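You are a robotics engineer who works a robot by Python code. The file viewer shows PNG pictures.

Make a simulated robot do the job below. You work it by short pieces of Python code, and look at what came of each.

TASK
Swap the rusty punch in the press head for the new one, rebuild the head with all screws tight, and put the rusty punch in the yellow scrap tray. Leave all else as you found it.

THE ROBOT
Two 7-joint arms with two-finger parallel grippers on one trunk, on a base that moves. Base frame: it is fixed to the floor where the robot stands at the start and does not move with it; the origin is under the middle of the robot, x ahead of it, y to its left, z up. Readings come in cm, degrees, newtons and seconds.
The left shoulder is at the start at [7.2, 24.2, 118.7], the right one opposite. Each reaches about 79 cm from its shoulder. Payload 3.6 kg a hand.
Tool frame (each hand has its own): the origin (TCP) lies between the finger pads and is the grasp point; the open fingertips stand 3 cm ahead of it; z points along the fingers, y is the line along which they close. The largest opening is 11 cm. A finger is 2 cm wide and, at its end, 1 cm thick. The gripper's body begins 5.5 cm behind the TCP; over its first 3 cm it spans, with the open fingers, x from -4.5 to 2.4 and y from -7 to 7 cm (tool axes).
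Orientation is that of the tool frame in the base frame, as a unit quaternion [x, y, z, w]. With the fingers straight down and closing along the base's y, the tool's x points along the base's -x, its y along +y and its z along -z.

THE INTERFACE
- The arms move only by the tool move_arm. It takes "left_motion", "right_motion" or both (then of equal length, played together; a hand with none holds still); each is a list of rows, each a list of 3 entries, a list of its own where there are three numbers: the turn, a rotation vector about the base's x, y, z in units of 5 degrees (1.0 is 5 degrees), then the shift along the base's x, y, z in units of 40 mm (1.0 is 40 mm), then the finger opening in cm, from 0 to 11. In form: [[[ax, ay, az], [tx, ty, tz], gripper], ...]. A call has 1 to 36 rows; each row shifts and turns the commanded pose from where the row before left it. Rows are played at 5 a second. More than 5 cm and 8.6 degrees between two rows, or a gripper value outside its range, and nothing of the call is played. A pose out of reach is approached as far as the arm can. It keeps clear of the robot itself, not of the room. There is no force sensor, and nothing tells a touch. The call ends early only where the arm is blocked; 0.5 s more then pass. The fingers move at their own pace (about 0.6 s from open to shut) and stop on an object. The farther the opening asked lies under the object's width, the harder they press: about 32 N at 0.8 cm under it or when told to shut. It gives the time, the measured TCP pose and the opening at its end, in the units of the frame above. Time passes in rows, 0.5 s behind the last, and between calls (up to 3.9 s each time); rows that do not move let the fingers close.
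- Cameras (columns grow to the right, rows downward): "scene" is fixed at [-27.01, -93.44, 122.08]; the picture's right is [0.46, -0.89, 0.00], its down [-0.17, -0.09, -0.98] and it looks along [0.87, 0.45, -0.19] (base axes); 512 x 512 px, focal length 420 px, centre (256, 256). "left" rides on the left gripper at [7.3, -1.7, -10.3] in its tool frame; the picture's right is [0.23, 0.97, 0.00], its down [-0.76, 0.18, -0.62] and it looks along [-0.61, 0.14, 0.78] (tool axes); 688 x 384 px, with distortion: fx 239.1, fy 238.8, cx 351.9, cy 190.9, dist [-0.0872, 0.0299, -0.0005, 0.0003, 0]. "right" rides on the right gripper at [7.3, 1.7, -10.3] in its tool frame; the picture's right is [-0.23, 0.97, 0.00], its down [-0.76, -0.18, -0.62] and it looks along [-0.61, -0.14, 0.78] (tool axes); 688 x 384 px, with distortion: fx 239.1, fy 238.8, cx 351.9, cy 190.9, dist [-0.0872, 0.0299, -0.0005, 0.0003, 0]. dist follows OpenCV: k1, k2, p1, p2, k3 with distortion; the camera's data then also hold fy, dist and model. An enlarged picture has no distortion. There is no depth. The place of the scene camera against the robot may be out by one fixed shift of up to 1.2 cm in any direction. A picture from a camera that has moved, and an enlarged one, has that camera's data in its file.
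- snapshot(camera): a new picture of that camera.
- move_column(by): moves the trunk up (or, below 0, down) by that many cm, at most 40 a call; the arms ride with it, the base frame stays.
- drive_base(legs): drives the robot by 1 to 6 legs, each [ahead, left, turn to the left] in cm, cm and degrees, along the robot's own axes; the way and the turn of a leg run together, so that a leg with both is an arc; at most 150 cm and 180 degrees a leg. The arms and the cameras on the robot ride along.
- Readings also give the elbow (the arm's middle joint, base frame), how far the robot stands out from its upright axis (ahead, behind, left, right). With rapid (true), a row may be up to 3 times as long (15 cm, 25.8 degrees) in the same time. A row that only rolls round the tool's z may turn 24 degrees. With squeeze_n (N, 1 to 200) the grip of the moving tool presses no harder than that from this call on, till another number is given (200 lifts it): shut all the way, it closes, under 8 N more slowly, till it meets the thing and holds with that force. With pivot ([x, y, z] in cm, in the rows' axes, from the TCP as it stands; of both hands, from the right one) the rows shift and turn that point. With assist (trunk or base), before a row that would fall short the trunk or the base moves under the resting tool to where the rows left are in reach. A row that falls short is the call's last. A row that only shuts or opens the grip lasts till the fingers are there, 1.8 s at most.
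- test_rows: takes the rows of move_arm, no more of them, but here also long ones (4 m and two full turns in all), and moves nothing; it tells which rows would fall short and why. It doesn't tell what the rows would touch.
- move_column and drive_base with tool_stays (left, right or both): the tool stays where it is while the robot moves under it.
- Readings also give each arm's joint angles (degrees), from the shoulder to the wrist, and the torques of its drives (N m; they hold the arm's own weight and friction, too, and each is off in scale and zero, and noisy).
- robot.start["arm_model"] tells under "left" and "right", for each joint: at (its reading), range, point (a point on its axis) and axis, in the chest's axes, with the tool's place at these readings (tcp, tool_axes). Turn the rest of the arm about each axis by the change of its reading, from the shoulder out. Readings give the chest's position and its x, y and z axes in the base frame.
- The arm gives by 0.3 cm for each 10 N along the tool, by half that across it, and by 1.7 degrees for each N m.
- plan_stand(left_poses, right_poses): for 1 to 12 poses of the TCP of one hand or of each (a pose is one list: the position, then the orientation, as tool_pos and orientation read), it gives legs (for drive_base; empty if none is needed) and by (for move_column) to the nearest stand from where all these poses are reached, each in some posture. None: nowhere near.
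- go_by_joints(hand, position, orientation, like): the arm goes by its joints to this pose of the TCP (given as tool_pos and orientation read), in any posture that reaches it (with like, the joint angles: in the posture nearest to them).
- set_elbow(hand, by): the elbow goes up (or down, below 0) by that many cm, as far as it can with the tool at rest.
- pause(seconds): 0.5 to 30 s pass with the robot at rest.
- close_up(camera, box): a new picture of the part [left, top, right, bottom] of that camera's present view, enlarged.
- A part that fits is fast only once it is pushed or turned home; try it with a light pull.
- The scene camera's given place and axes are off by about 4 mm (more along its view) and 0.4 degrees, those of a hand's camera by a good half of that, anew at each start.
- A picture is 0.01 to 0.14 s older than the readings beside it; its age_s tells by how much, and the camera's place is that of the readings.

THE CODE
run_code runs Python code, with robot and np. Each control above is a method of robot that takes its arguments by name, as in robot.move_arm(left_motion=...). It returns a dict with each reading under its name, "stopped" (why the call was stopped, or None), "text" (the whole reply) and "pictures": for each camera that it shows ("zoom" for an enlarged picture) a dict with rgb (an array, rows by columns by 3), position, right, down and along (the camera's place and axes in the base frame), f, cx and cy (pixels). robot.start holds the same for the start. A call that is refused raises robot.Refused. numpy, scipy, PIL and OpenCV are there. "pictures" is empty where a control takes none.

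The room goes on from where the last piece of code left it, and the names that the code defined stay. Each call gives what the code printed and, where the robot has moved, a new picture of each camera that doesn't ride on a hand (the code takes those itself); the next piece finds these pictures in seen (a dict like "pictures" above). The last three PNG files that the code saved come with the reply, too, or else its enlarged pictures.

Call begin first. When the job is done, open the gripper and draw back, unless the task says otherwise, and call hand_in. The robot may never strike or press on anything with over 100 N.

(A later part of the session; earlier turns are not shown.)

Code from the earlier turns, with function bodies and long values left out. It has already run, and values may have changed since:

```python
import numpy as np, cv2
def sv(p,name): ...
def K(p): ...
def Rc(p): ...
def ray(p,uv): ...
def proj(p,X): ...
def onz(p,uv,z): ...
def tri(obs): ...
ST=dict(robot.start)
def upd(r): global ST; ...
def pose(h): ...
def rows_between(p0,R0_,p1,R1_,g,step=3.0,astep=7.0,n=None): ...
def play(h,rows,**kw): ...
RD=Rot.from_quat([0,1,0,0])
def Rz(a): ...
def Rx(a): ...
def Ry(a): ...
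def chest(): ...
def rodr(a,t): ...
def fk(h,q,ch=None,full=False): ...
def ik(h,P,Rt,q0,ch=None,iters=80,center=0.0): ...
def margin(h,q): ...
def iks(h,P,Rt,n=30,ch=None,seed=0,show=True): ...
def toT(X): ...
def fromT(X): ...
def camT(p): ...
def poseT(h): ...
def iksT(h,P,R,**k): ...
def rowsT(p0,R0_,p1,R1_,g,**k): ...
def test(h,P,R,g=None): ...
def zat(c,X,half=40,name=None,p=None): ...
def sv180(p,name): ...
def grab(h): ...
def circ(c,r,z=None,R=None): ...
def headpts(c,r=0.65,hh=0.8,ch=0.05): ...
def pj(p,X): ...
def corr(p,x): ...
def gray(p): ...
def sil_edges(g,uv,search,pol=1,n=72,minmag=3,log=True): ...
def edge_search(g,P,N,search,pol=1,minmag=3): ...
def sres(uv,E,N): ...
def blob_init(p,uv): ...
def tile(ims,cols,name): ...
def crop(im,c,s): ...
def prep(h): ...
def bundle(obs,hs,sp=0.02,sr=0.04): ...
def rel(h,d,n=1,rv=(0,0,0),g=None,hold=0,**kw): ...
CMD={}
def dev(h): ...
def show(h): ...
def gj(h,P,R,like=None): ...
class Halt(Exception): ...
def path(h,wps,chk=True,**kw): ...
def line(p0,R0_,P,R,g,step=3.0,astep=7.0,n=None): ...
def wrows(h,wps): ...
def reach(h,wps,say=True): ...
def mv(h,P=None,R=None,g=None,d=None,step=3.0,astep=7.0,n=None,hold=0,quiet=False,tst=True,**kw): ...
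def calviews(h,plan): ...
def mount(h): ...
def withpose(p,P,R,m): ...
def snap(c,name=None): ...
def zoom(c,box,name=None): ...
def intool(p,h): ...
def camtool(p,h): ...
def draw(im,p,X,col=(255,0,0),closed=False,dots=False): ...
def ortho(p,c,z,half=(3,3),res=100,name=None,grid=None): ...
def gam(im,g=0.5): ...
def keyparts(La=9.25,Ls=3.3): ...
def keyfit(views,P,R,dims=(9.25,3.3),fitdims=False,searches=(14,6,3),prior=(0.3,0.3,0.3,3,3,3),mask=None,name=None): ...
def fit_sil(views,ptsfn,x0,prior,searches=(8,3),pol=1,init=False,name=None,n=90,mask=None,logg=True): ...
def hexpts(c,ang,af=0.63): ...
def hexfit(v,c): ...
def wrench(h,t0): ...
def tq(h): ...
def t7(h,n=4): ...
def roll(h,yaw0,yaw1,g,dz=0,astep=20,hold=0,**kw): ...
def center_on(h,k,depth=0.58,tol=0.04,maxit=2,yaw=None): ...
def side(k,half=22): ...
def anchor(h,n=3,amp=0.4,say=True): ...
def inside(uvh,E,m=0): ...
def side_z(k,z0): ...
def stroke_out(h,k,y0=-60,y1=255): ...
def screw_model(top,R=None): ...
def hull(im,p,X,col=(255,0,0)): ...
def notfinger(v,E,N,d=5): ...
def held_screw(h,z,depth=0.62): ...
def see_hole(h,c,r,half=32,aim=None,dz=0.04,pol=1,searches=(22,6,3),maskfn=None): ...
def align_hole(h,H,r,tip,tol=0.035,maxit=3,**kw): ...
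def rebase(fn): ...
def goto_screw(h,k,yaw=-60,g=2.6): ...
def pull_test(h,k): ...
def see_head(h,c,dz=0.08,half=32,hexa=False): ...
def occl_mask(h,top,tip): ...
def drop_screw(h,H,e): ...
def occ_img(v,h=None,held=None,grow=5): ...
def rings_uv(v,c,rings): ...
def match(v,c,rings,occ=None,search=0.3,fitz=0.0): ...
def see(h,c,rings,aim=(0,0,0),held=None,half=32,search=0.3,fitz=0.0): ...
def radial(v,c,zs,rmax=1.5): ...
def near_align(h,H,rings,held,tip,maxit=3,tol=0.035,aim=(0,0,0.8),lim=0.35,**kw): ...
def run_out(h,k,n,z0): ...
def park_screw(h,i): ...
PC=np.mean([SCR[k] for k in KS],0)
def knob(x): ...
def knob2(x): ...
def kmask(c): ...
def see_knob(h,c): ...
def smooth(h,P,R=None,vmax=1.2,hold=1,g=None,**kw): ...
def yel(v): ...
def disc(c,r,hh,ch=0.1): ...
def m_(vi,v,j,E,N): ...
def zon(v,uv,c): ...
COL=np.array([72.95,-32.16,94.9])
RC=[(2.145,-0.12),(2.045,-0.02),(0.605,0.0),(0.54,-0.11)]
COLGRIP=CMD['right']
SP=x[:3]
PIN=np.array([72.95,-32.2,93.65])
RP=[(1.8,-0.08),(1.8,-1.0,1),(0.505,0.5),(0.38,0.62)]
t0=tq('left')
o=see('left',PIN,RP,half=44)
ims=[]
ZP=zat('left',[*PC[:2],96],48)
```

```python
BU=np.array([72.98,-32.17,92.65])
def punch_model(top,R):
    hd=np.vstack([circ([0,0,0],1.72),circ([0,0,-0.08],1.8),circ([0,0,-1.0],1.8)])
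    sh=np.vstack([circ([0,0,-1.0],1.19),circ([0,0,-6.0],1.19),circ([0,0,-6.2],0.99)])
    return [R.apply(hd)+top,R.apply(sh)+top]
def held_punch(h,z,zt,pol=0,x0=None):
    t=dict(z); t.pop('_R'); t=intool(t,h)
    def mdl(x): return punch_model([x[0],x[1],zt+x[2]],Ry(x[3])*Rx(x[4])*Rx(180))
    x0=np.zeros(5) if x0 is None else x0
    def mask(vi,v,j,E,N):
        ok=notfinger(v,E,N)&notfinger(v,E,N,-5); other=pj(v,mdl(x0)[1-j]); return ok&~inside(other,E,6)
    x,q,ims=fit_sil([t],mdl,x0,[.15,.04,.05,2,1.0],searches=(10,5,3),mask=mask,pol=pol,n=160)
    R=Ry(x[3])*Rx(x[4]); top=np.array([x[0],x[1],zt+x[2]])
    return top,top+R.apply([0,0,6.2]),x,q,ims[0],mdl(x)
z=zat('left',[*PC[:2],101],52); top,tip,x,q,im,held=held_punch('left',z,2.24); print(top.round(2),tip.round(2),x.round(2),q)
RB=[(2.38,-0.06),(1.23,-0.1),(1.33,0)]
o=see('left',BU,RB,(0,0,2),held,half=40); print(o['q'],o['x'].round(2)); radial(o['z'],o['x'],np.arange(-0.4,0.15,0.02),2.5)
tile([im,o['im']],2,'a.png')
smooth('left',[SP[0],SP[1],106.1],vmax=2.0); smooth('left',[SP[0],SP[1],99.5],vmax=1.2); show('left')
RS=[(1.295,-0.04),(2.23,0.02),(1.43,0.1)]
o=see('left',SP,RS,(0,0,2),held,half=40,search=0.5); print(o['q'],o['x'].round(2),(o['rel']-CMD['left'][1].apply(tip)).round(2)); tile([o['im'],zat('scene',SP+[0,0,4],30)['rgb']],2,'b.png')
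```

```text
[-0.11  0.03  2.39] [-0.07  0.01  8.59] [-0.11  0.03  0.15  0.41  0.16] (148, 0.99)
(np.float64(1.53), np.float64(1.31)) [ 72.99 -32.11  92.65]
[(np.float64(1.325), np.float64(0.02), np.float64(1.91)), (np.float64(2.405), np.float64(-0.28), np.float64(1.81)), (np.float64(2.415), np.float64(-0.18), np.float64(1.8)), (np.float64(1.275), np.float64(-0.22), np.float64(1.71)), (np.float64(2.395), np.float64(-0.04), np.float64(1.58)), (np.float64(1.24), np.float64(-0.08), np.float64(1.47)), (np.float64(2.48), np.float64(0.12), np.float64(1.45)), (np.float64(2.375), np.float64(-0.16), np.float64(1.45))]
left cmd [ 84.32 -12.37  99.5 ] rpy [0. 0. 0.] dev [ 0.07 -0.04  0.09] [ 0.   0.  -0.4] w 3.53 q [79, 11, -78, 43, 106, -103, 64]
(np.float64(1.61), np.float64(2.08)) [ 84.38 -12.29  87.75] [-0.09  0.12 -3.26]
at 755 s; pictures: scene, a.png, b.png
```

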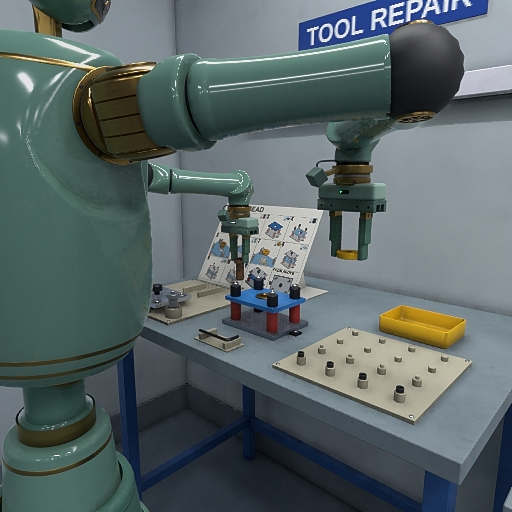

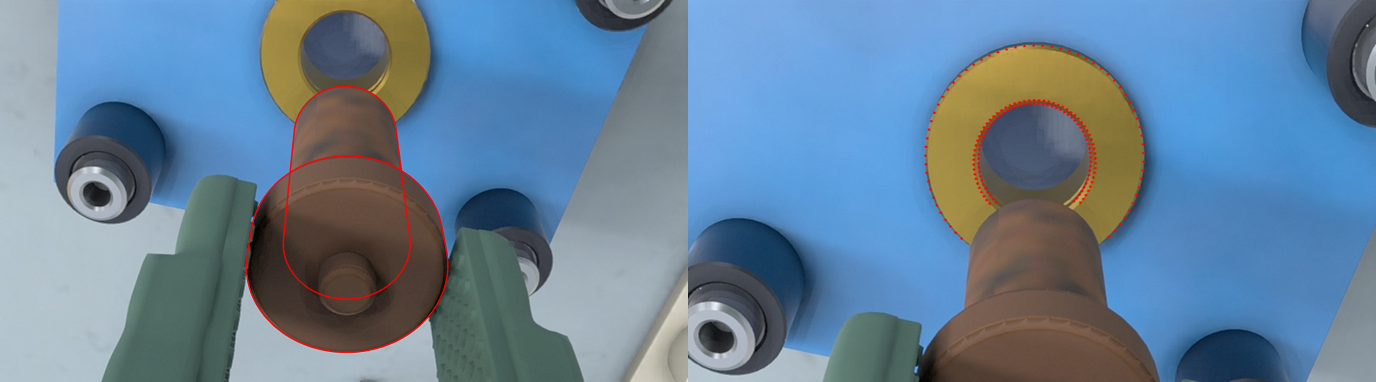

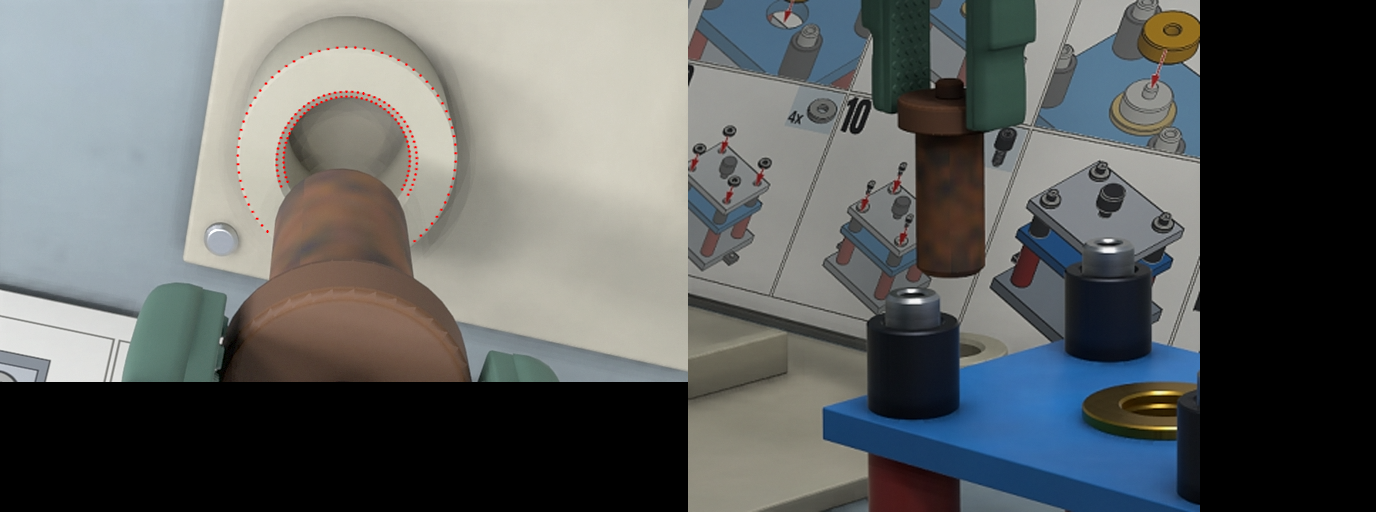

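```python
SP=onz(o['z'],pj(o['z'],o['x'])[0],88.1); print(SP); RS=[(1.275,-0.04),(2.195,0.02),(1.41,0.1)]
o=see('left',SP,RS,(0,0,2),held,half=40); e=o['rel']-CMD['left'][1].apply(tip); print(o['q'],e.round(2))
mv('left',d=e+[0,0,0.8],step=0.5,hold=1,quiet=True)
e,ims=near_align('left',SP,RS,held,tip,maxit=3,tol=0.06,aim=(0,0,1),half=40); t0=tq('left')
def lower(h,dist,step,flim,t0,say=True):
    done=0
    while done<dist-1e-6:
        s=min(step,dist-done); mv(h,d=[0,0,-s],step=0.3,hold=1,quiet=True,tst=False); done+=s; w=wrench(h,t0)
        if say: print('  z',CMD[h][0][2].round(2),w,dev(h)[0].round(2))
        if w[2]<-flim: return True
    return False
hit=lower('left',-e[2]+1.9,0.45,5,t0)
if not hit: hit=lower('left',1.3,0.15,4,t0)
tile([ims[-1],zat('left',SP+[0,0,2],48)['rgb'],zat('scene',SP+[0,0,2],30)['rgb']],2,'a.png'); show('left')
```

```text
[ 84.25669435 -12.32007417  88.1       ]
(np.float64(1.61), np.float64(2.25)) [-0.21  0.1  -2.91]
 near (np.float64(1.43), np.float64(2.06)) [ 0.05   0.025 -0.81 ]
  z 96.94 [-5.7   1.3   1.   -0.17 -1.12  0.09] [0.01 0.1  0.02]
  z 96.49 [-6.1   1.2   0.6  -0.11 -1.16  0.15] [-0.01  0.02  0.11]
  z 96.04 [-11.6    2.4    2.1   -0.33  -2.25   0.11] [0.05 0.03 0.05]
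  z 95.59 [-2.1  -0.2   0.9   0.17 -0.39  0.12] [ 0.02 -0.1   0.09]
  z 95.14 [-6.6   1.2   0.1  -0.11 -1.27  0.09] [-0.08 -0.03  0.09]
  z 94.69 [-3.4   1.2   0.1  -0.17 -0.58  0.06] [0.01 0.07 0.08]
  z 94.68 [-3.4   0.4  -0.4  -0.01 -0.67  0.04] [0.01 0.07 0.08]
  z 94.53 [-11.9    1.8    1.9   -0.22  -2.28   0.14] [-0.05  0.01  0.05]
  z 94.38 [-0.   -0.5  -1.2   0.13 -0.06 -0.02] [-0.07  0.    0.13]
  z 94.23 [ 0.6  -0.5  -0.6   0.17  0.07 -0.02] [-0.07 -0.01  0.01]
  z 94.08 [-7.7   0.8  -1.9  -0.17 -1.51  0.1 ] [-0.03 -0.03  0.15]
  z 93.93 [-12.2    1.4   -6.9   -0.26  -2.67   0.1 ] [-0.03 -0.03  0.3 ]
left cmd [ 84.11 -12.27  93.93] rpy [0. 0. 0.] dev [-0.03 -0.03  0.3 ] [ 0.1 -0.1 -0.5] w 3.53 q [75, 7, -78, 35, 100, -95, 56]
at 764 s; pictures: scene, a.png
```

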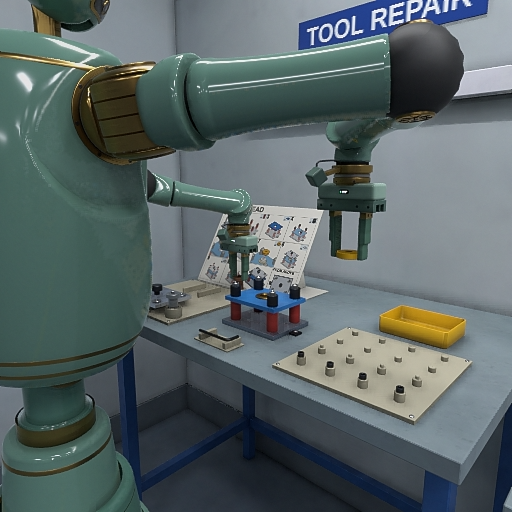

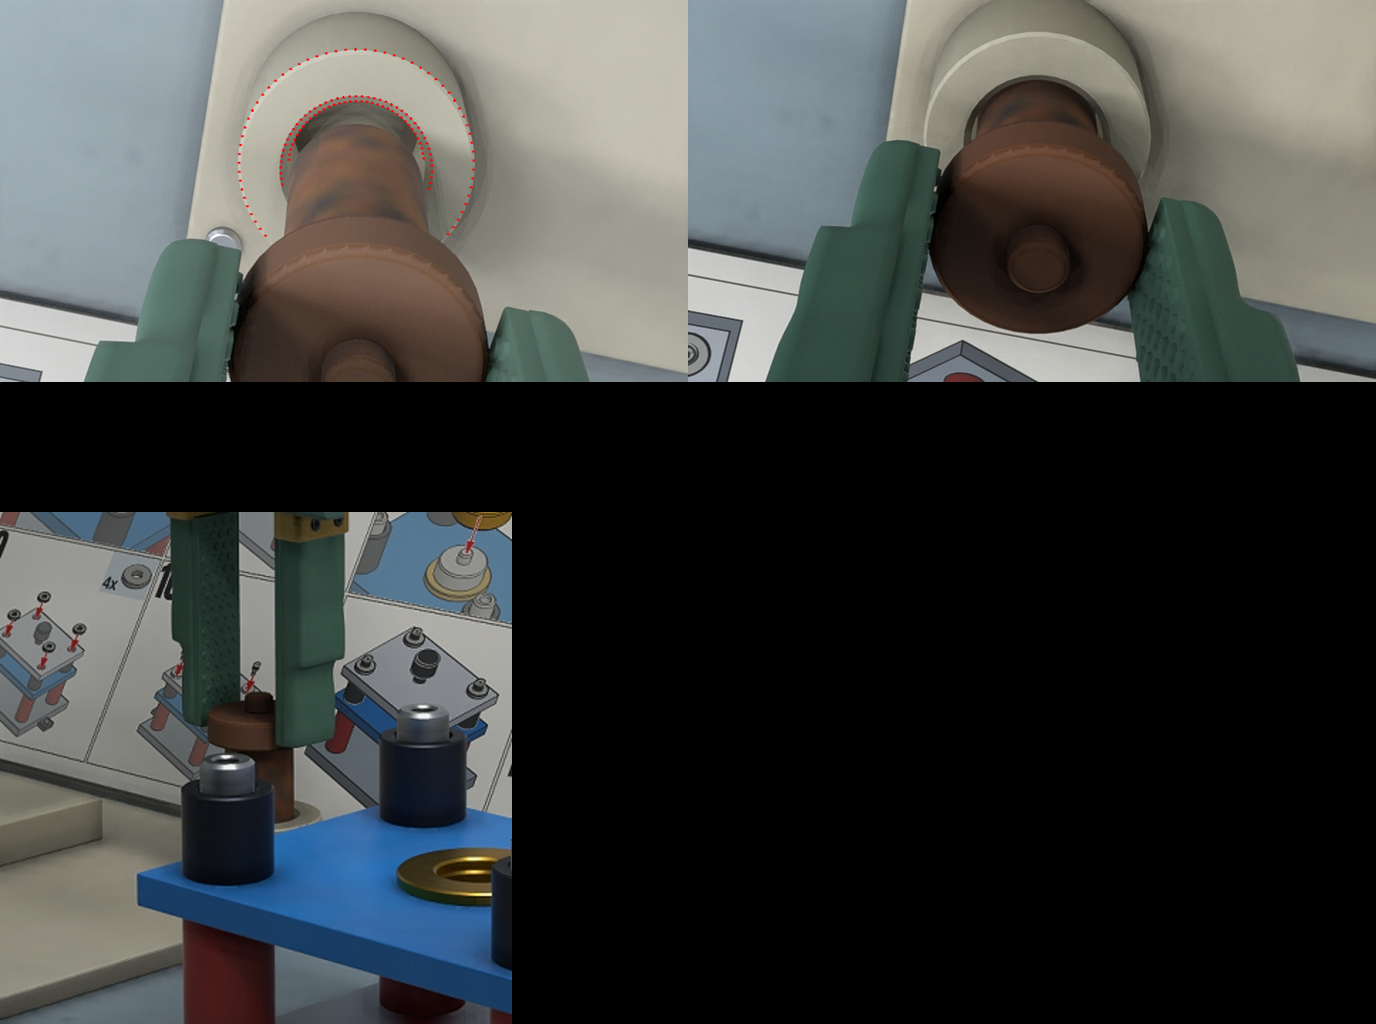

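```python
mv('left',d=[0,0,0.12],quiet=True,tst=False); mv('left',g=5.2,hold=3,quiet=True); mv('left',d=[0,0,4],step=0.8,hold=1,quiet=True)
o=see('left',np.array([SP[0],SP[1],91.85]),RP,half=44); print(o['q'],o['x'].round(2)); RUST=o['x']; ims=[o['im']]
mv('left',d=[0,0,3],quiet=True); NPT=np.array([60.2,-12.05,91.85])
mv('left',[NPT[0],NPT[1],101],RD,quiet=True); anchor('left',2); mv('left',[NPT[0],NPT[1],97.5],RD,hold=1,quiet=True)
o=see('left',NPT,RP,half=44,search=0.4); print(o['q'],o['x'].round(2),o['rel'].round(2)); ims.append(o['im'])
for zt in (-3.2,-2.2):
    e=o['rel']-[0,0,zt]; assert np.hypot(*e[:2])<0.45; mv('left',d=e,step=0.7,hold=1,quiet=True,tst=False)
    o=see('left',NPT,RP,half=44); print(o['q'],o['x'].round(2),o['rel'].round(2))
ims+=[o['im'],zat('scene',NPT-[0,0,1],24)['rgb']]; tile(ims,2,'a.png'); show('left')
```

```text
(np.float64(1.79), np.float64(2.59)) [ 84.29 -12.28  91.85]
anchor left [0.14 0.03 0.01] [ 0.   -0.09 -0.41] sd [0.06 0.06 0.05]
(np.float64(1.71), np.float64(2.21)) [ 60.21 -11.95  91.85] [ 0.07  0.04 -5.66]
(np.float64(1.68), np.float64(1.92)) [ 60.14 -12.11  91.85] [ 0.06  0.03 -3.24]
(np.float64(1.31), np.float64(2.1)) [ 60.29 -11.97  91.85] [ 0.06 -0.01 -2.31]
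left cmd [ 60.33 -11.98  94.  ] rpy [0. 0. 0.] dev [-0.13  0.03  0.12] [-0.1 -0.   0.3] w 5.24 q [67, 40, -90, 116, 95, -100, 108]
at 775 s; pictures: scene, a.png
```

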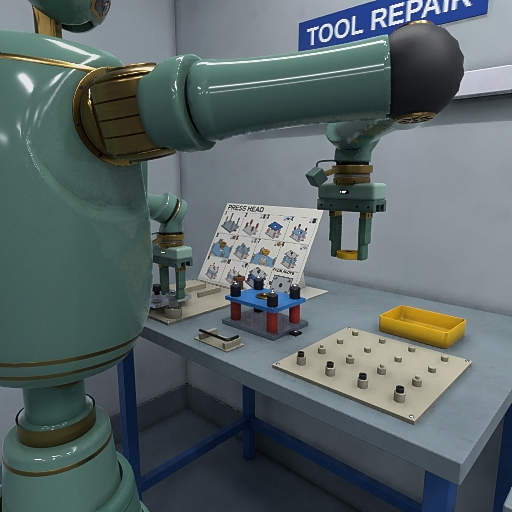

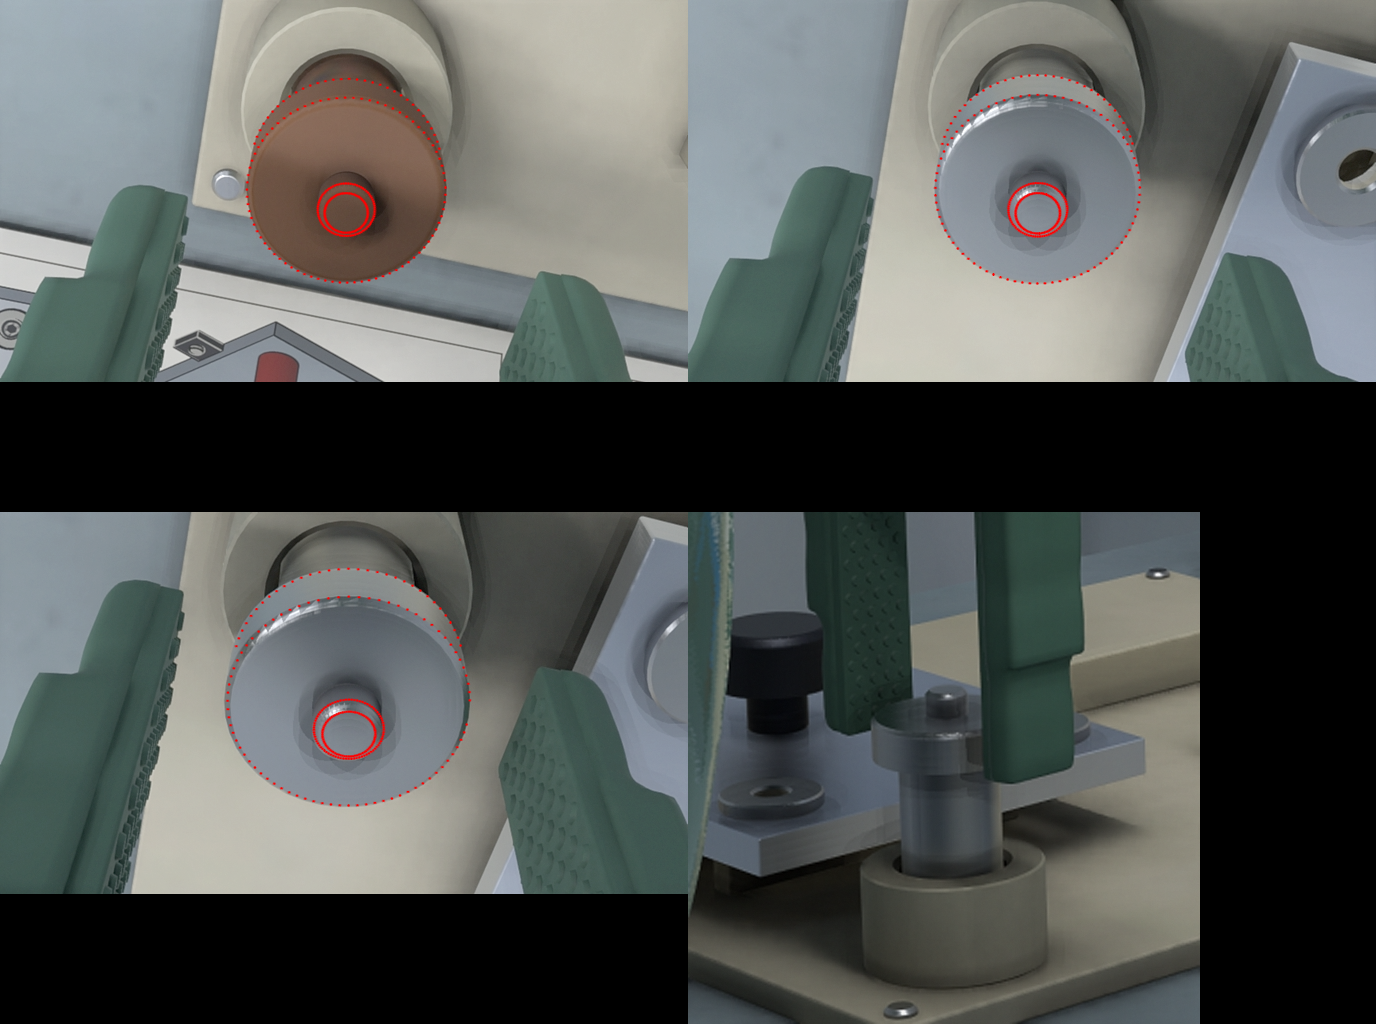

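```python
mv('left',d=[0.04,0,-0.08],hold=1,quiet=True,tst=False); t0=tq('left'); mv('left',g=0,hold=3)
o=see('left',NPT,RP,half=44); print(o['q'],o['rel'].round(2)); zt=-o['rel'][2]
mv('left',d=[0,0,0.6],step=0.2,hold=1,quiet=True); print(wrench('left',t0))
mv('left',d=[0,0,3],step=0.4,quiet=True); smooth('left',[*CMD['left'][0][:2],106.5],vmax=1.5); smooth('left',[BU[0],BU[1],106.5],vmax=2.0); smooth('left',[BU[0],BU[1],104.3],vmax=0.8); show('left')
z=zat('left',[*PC[:2],99],52); top,tip,x,q,im,held=held_punch('left',z,zt); print(top.round(2),tip.round(2),x.round(2),q)
RB=[(2.395,-0.05),(1.24,-0.08),(1.325,0.01)]
o=see('left',BU,RB,(0,0,2),held,half=40); print(o['q'],o['x'].round(2),(o['rel']-CMD['left'][1].apply(tip)).round(2))
tile([im,o['im'],zat('scene',[*PC[:2],97],30)['rgb']],2,'a.png')
```

```text
left cmd [ 60.37 -11.98  93.92] rpy [0. 0. 0.] dev [-0.13  0.04  0.15] [0.2 0.3 0.2] w 3.52 q [67, 40, -90, 115, 95, -101, 108]
(np.float64(1.52), np.float64(2.25)) [ 0.03  0.06 -2.2 ]
[-0.4   1.9   4.1  -0.26 -0.04  0.  ]
left cmd [ 72.98 -32.17 104.3 ] rpy [0. 0. 0.] dev [-0.19 -0.04  0.14] [0.2 0.1 0.2] w 3.52 q [84, -2, -86, 65, 114, -109, 102]
[0.01 0.03 2.12] [ 0.06 -0.07  8.32] [ 0.01  0.03 -0.08  0.46  0.96] (141, 0.84)
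(np.float64(1.34), np.float64(1.46)) [ 72.93 -32.25  92.65] [ 0.24  0.07 -3.41]
at 787 s; pictures: scene, a.png
```

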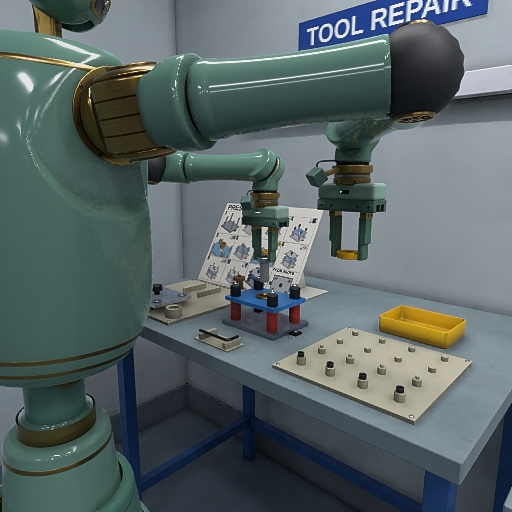

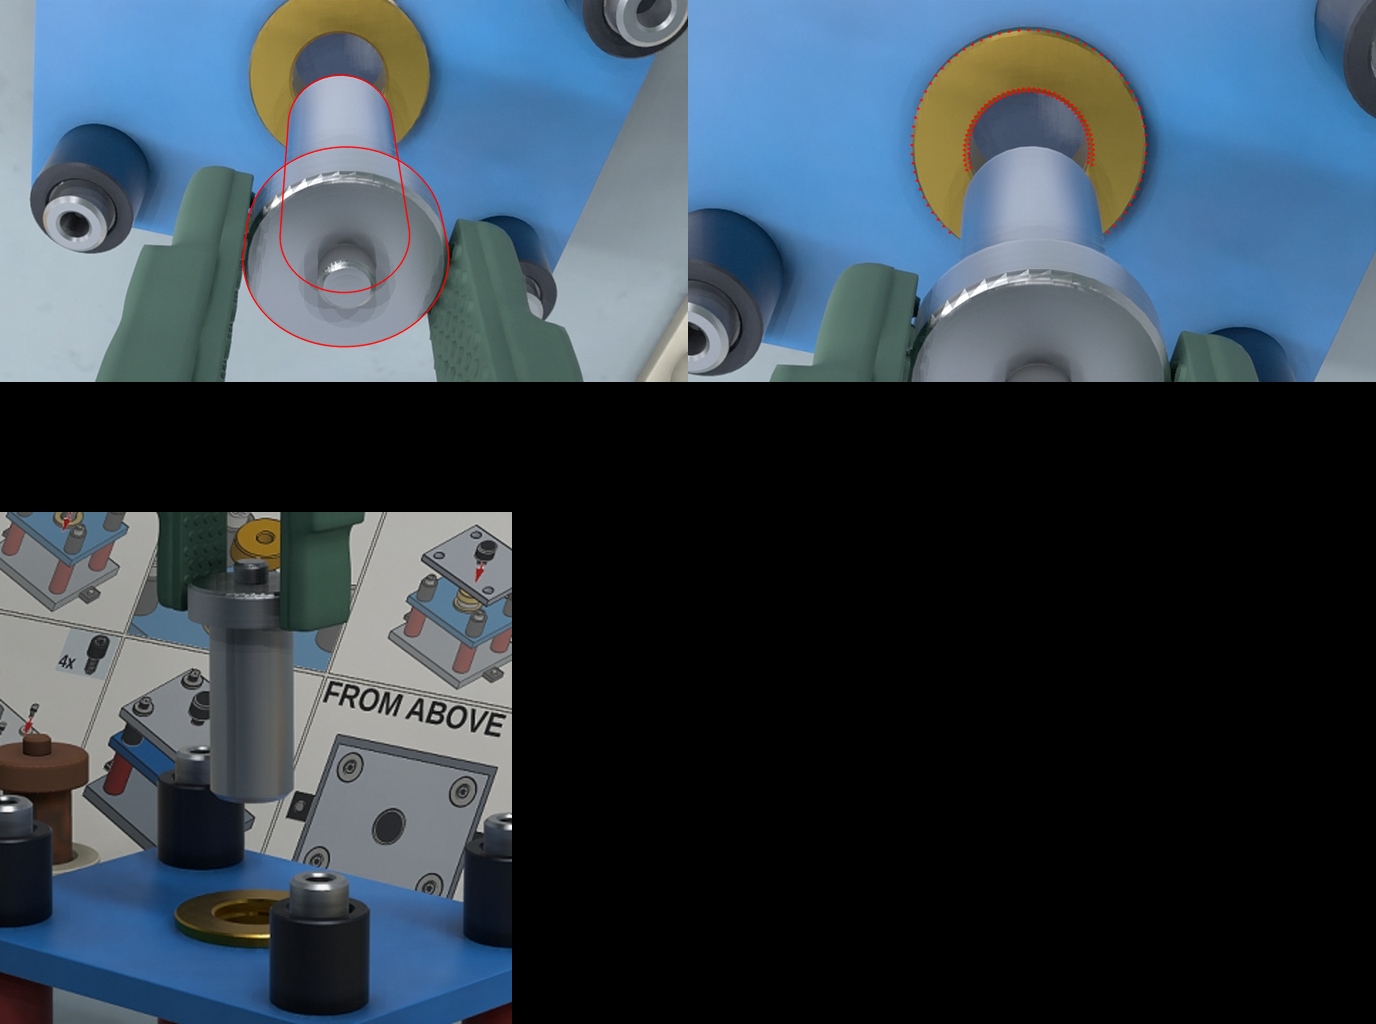

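```python
Rp=Rx(0.8)*Ry(-0.4)*RD; mv('left',R=Rp,hold=1,quiet=True,tst=False)
o=see('left',BU,RB,(0,0,2),held,half=40); e=o['rel']-o['R'].apply(tip); print(o['q'],e.round(2))
mv('left',d=e+[0,0,0.6],step=0.5,hold=1,quiet=True)
e,ims=near_align('left',BU,RB,held,tip,maxit=4,tol=0.05,aim=(0,0,1),half=40); t0=tq('left')
ims=[ims[-1],zat('scene',[*PC[:2],94],22)['rgb']]
assert np.hypot(*e[:2])<0.1
hit=lower('left',-e[2]+0.9,0.3,6,t0); ims.append(zat('scene',[*PC[:2],94],22)['rgb']); ims.append(zat('left',BU+[0,0,2],44)['rgb']); tile(ims,2,'a.png'); show('left')
```

```text
(np.float64(1.36), np.float64(1.13)) [ 0.15 -0.03 -3.31]
 near (np.float64(1.3), np.float64(1.34)) [ 0.075  0.095 -0.576]
 near (np.float64(1.34), np.float64(1.21)) [ 0.018 -0.023 -0.667]
  z 101.29 [ 0.6  -1.1  -1.2   0.11 -0.03  0.05] [-0.26 -0.1   0.05]
  z 100.99 [-1.    0.   -0.7  -0.08 -0.34  0.02] [-0.19 -0.07 -0.07]
  z 100.69 [-1.9   0.1  -0.4  -0.1  -0.49  0.06] [-0.31 -0.02 -0.02]
  z 100.39 [-2.8   1.2  -0.6  -0.31 -0.64  0.06] [-0.06  0.03  0.08]
  z 100.09 [-1.3   0.6  -1.   -0.1  -0.35  0.05] [-0.17  0.05  0.01]
  z 100.02 [-2.1   1.3  -0.6  -0.31 -0.49  0.01] [-0.22 -0.13  0.09]
left cmd [ 73.2  -32.11 100.02] rpy [ 0.8 -0.4 -0. ] dev [-0.22 -0.13  0.09] [-0.2 -0.1  0.1] w 3.52 q [80, -4, -87, 62, 108, -105, 98]
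at 793 s; pictures: scene, a.png
```

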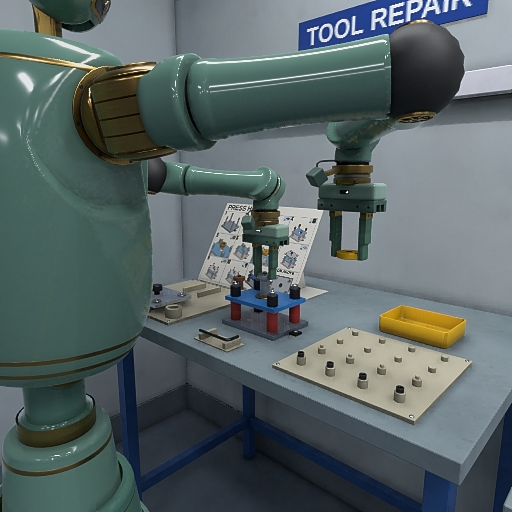

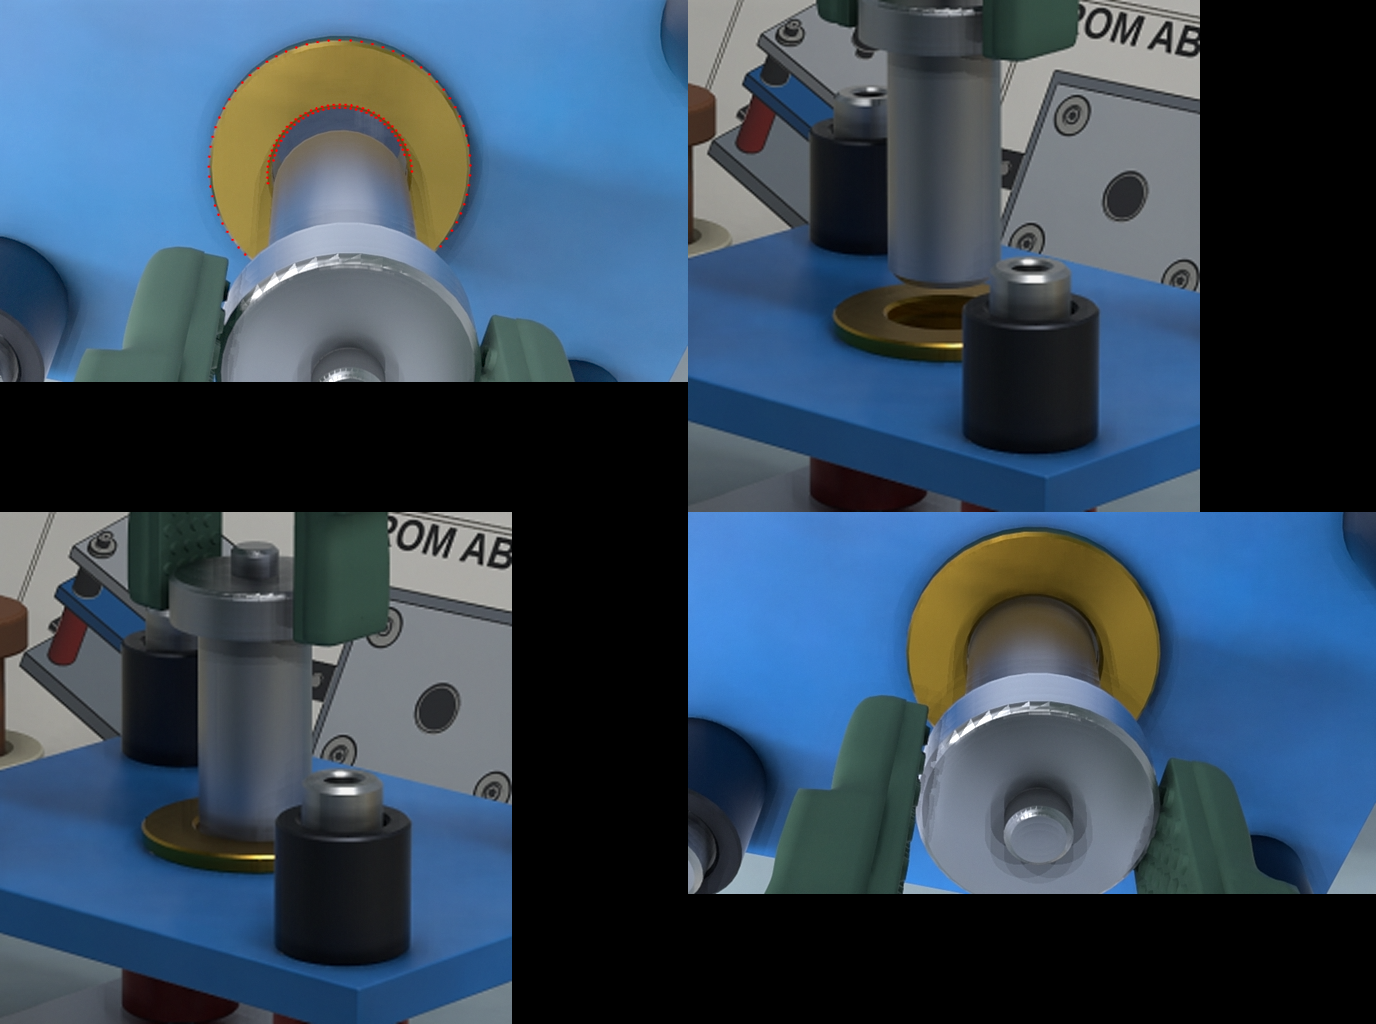

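```python
hit=lower('left',3.8,0.65,7,t0)
if not hit: hit=lower('left',0.9,0.12,6.5,t0)
ims=[zat('scene',[*PC[:2],92],24)['rgb']]; show('left')
if hit and CMD['left'][0][2]<96.1:
    mv('left',d=[0,0,0.12],quiet=True,tst=False); mv('left',g=5.2,hold=3,quiet=True); mv('left',d=[0,0,4],R=RD,step=0.8,hold=1,quiet=True)
    o=see('left',PIN,RP,half=44); print(o['q'],o['x'].round(2)); ims+=[zat('scene',[*PC[:2],92],24)['rgb'],o['im']]
tile(ims,2,'a.png')
```

```text
z 99.37 [-3.2   2.2  -0.6  -0.54 -0.79  0.04] [-0.11 -0.14  0.06]
  z 98.72 [-2.8   1.4  -1.3  -0.34 -0.62  0.02] [-0.11 -0.07  0.08]
  z 98.07 [-2.7   1.1  -1.7  -0.34 -0.61 -0.08] [-0.21 -0.07  0.02]
  z 97.42 [-0.8  -0.   -0.3   0.01 -0.15 -0.01] [-0.2   0.05  0.1 ]
  z 96.77 [-1.3  -0.6  -0.7   0.15 -0.24 -0.05] [-0.15 -0.02  0.04]
  z 96.22 [-3.9   1.3   0.3  -0.16 -0.78  0.06] [-0.2  -0.16  0.06]
  z 96.1 [-3.8  -0.4  -1.6  -0.   -0.84  0.03] [-0.2  -0.04 -0.01]
  z 95.98 [-3.2   0.9  -1.3  -0.25 -0.67  0.  ] [-0.26 -0.15  0.05]
  z 95.86 [-4.6   1.4  -0.4  -0.27 -1.    0.07] [-0.07 -0.13  0.08]
  z 95.74 [ 1.4  -3.6  -1.8   0.72  0.26 -0.  ] [-0.18 -0.07  0.05]
  z 95.62 [-5.6   2.2  -1.   -0.5  -1.22  0.02] [-0.2  -0.03  0.15]
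  z 95.5 [-4.6   0.7  -1.6  -0.13 -0.94  0.1 ] [-0.1   0.06  0.09]
  z 95.38 [-4.4  -1.   -7.9  -0.11 -0.98  0.02] [-0.11  0.05  0.2 ]
left cmd [ 73.2  -32.11  95.38] rpy [ 0.8 -0.4 -0. ] dev [-0.11  0.05  0.2 ] [-0.4 -0.1  0.2] w 3.52 q [75, -5, -88, 56, 102, -100, 93]
(np.float64(2.02), np.float64(2.29)) [ 72.98 -32.36  93.65]
at 806 s; pictures: scene, a.png
```

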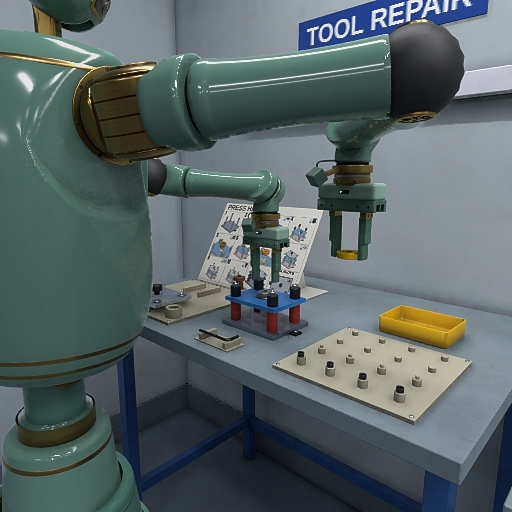

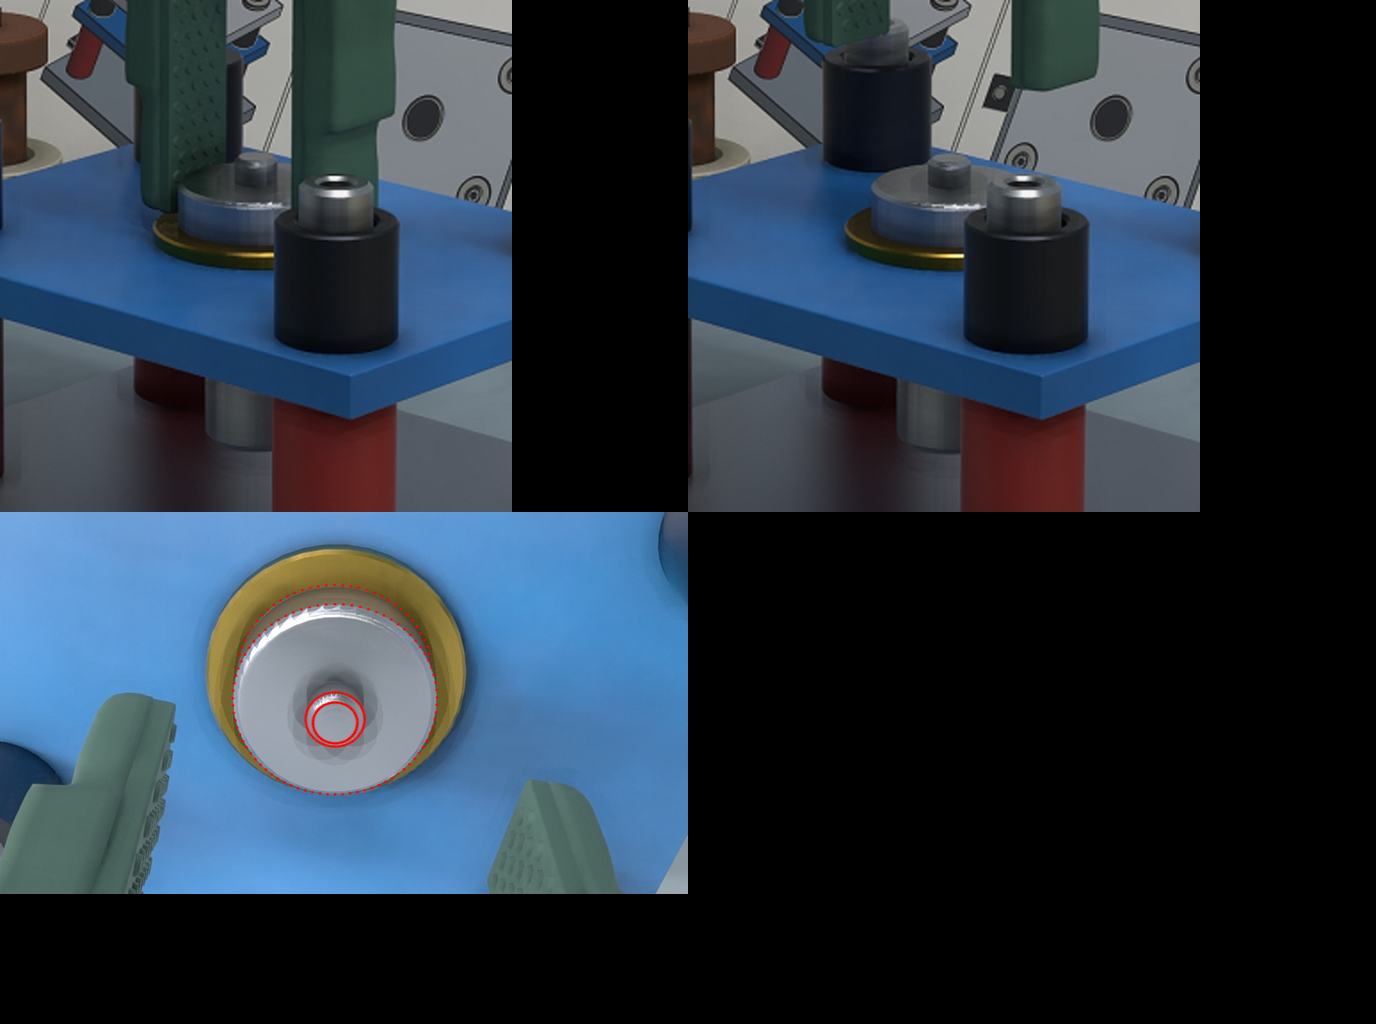

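```python
mv('left',d=[0,0,6],quiet=True); mv('left',[64,0.6,106],RD,quiet=True)
smooth('right',[73,-32.2,106],vmax=2.5); anchor('right',2); mv('right',[73,-32.2,102],RD,step=1.5,hold=1)
z=zat('right',[73,-32.2,100],50); t=dict(z); t.pop('_R'); t=intool(t,'right')
def flipv(t):
    q=dict(t); F=Rx(180).as_matrix(); q['position']=F@t['position']; q['_R']=F@t['_R']; q['right'],q['down'],q['along']=q['_R'].T; return q
X,q,im=match(flipv(t),[0,0,-1.7],RC,occ_img(z),0.3); print('collar in hand',X.round(3),q); ctop=X*[1,-1,-1]
heldC=[np.vstack([circ(ctop,2.15),circ(ctop+[0,0,1.25],2.15)])]
o=see('right',PIN,RP,(0,0,2),heldC,half=44); print(o['q'],o['x'].round(2),o['rel'].round(2))
RF=[(2.395,-0.05),(2.4,-0.28,1)]
o2=see('right',BU,RF,(0,0,3),heldC,half=44); print(o2['q'],o2['x'].round(2))
tile([im,o['im'],o2['im']],2,'a.png')
```

```text
anchor right [-0.1   0.01  0.02] [-0.15 -0.1   0.19] sd [0.08 0.1  0.07]
right cmd [ 73.  -32.2 102. ] rpy [-0.  0.  0.] dev [ 0.13 -0.14 -0.  ] [-0.1 -0.   0.2] w 4.27 q [96, 15, -107, 82, 120, -87, 92]
collar in hand [ 0.022  0.003 -1.7  ] (np.float64(1.59), np.float64(1.59))
(np.float64(1.03), np.float64(1.52)) [ 73.08 -32.36  93.65] [-0.01 -0.05 -8.39]
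(np.float64(1.63), np.float64(1.34)) [ 73.06 -32.34  92.65]
at 817 s; pictures: scene, a.png
```

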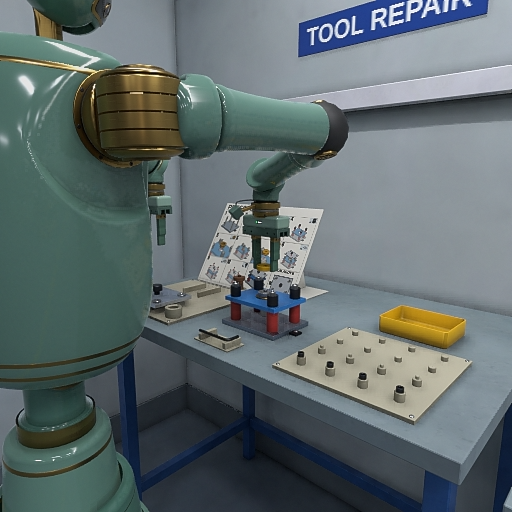

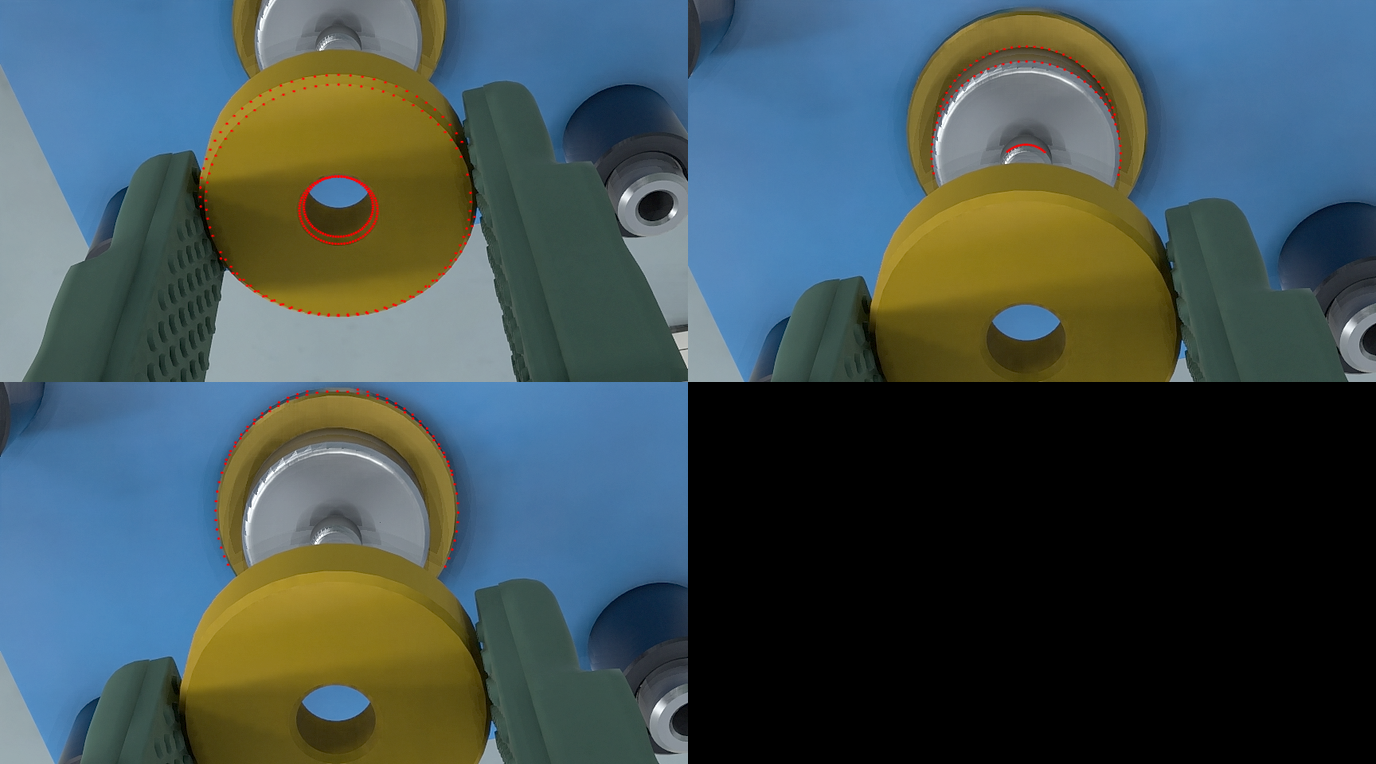

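```python
cb=ctop+[0,0,1.25]
e=o['rel']-CMD['right'][1].apply(cb); mv('right',d=e+[0,0,1.05],step=0.7,hold=1,quiet=True)
RPF=[(1.8,-0.08,1),(1.8,-1.0,1),(2.395,-1.05,1),(2.4,-1.28,1)]
e,ims=near_align('right',np.array([73.0,-32.2,93.65]),RPF,heldC,cb,maxit=4,tol=0.04,aim=(0,0,0.6),half=46); t0=tq('right')
ims=[ims[-1],zat('scene',[*PC[:2],94],22)['rgb']]; tile(ims,2,'a.png')
assert np.hypot(*e[:2])<0.09
hit=lower('right',-e[2]+0.3,0.15,4.5,t0); ims.append(zat('scene',[*PC[:2],94],22)['rgb']); ims.append(zat('right',COL,46)['rgb']); tile(ims,2,'a.png'); show('right'); print(COLGRIP[0])
```

```text
near (np.float64(1.78), np.float64(1.08)) [-0.12  -0.052 -1.036]
 near (np.float64(1.46), np.float64(1.13)) [ 0.173  0.071 -1.098]
 near (np.float64(1.53), np.float64(1.06)) [ 0.01  -0.131 -1.026]
 near (np.float64(1.51), np.float64(1.42)) [-0.104  0.166 -1.02 ]
Traceback (most recent call last):
  File "code83", line 7, in <module>
    assert np.hypot(*e[:2])<0.09
           ^^^^^^^^^^^^^^^^^^^^^
AssertionError
at 821 s; pictures: scene, a.png
```

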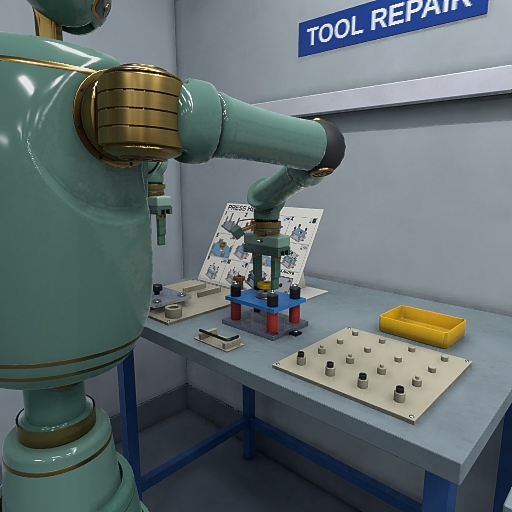

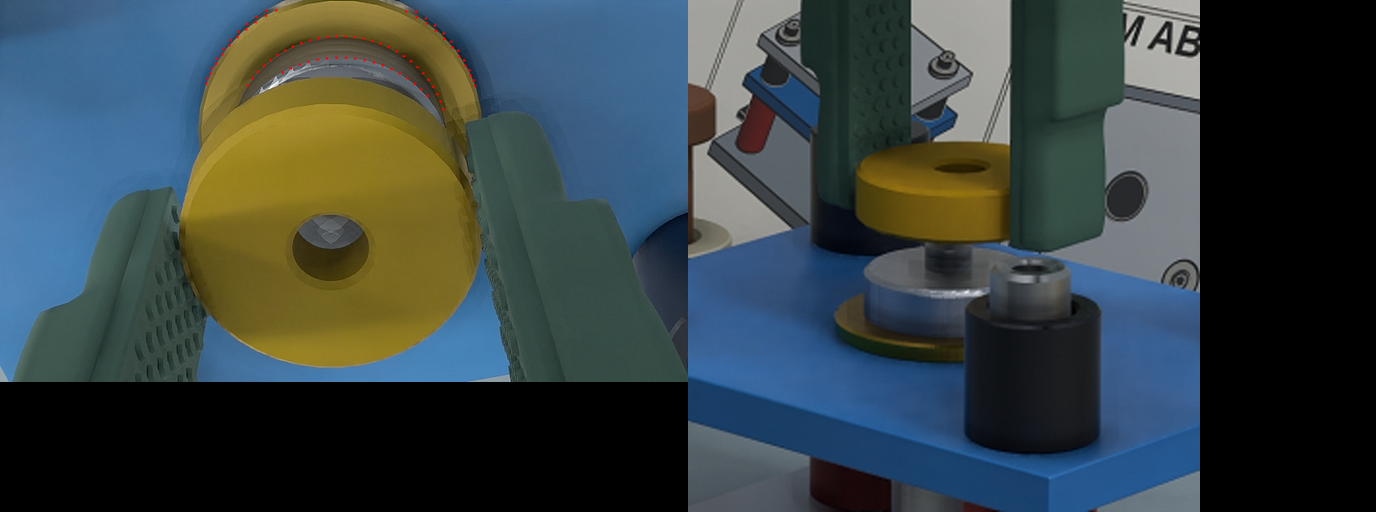

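```python
def near_align(h,H,rings,held,tip,maxit=6,tol=0.045,aim=(0,0,0.8),lim=0.4,gain=0.5,qmin=1.03,**kw):
    ims=[]
    for it in range(maxit):
        o=see(h,H,rings,aim,held,**kw); e=o['rel']-CMD[h][1].apply(tip); ims.append(o['im'])
        print(' near',np.array(o['q']),e.round(3))
        if o['q'][1]<qmin or np.hypot(*e[:2])>lim: tile(ims,2,'a.png'); raise Halt('vision')
        if np.hypot(*e[:2])<tol or it==maxit-1: break
        mv(h,d=[gain*e[0],gain*e[1],0],n=2,hold=1,quiet=True,tst=False)
    return e,ims
e,ims=near_align('right',np.array([73.0,-32.2,93.65]),RPF,heldC,cb,aim=(0,0,0.0),half=46,qmin=1.0); t0=tq('right')
ims=[ims[-1],zat('scene',[*PC[:2],94],22)['rgb']]; tile(ims,2,'a.png')
```

```text
near [1.88 1.3 ] [-0.109  0.166 -1.02 ]
 near [1.67 1.15] [ 0.028 -0.015 -1.017]
at 822 s; pictures: scene, a.png
```

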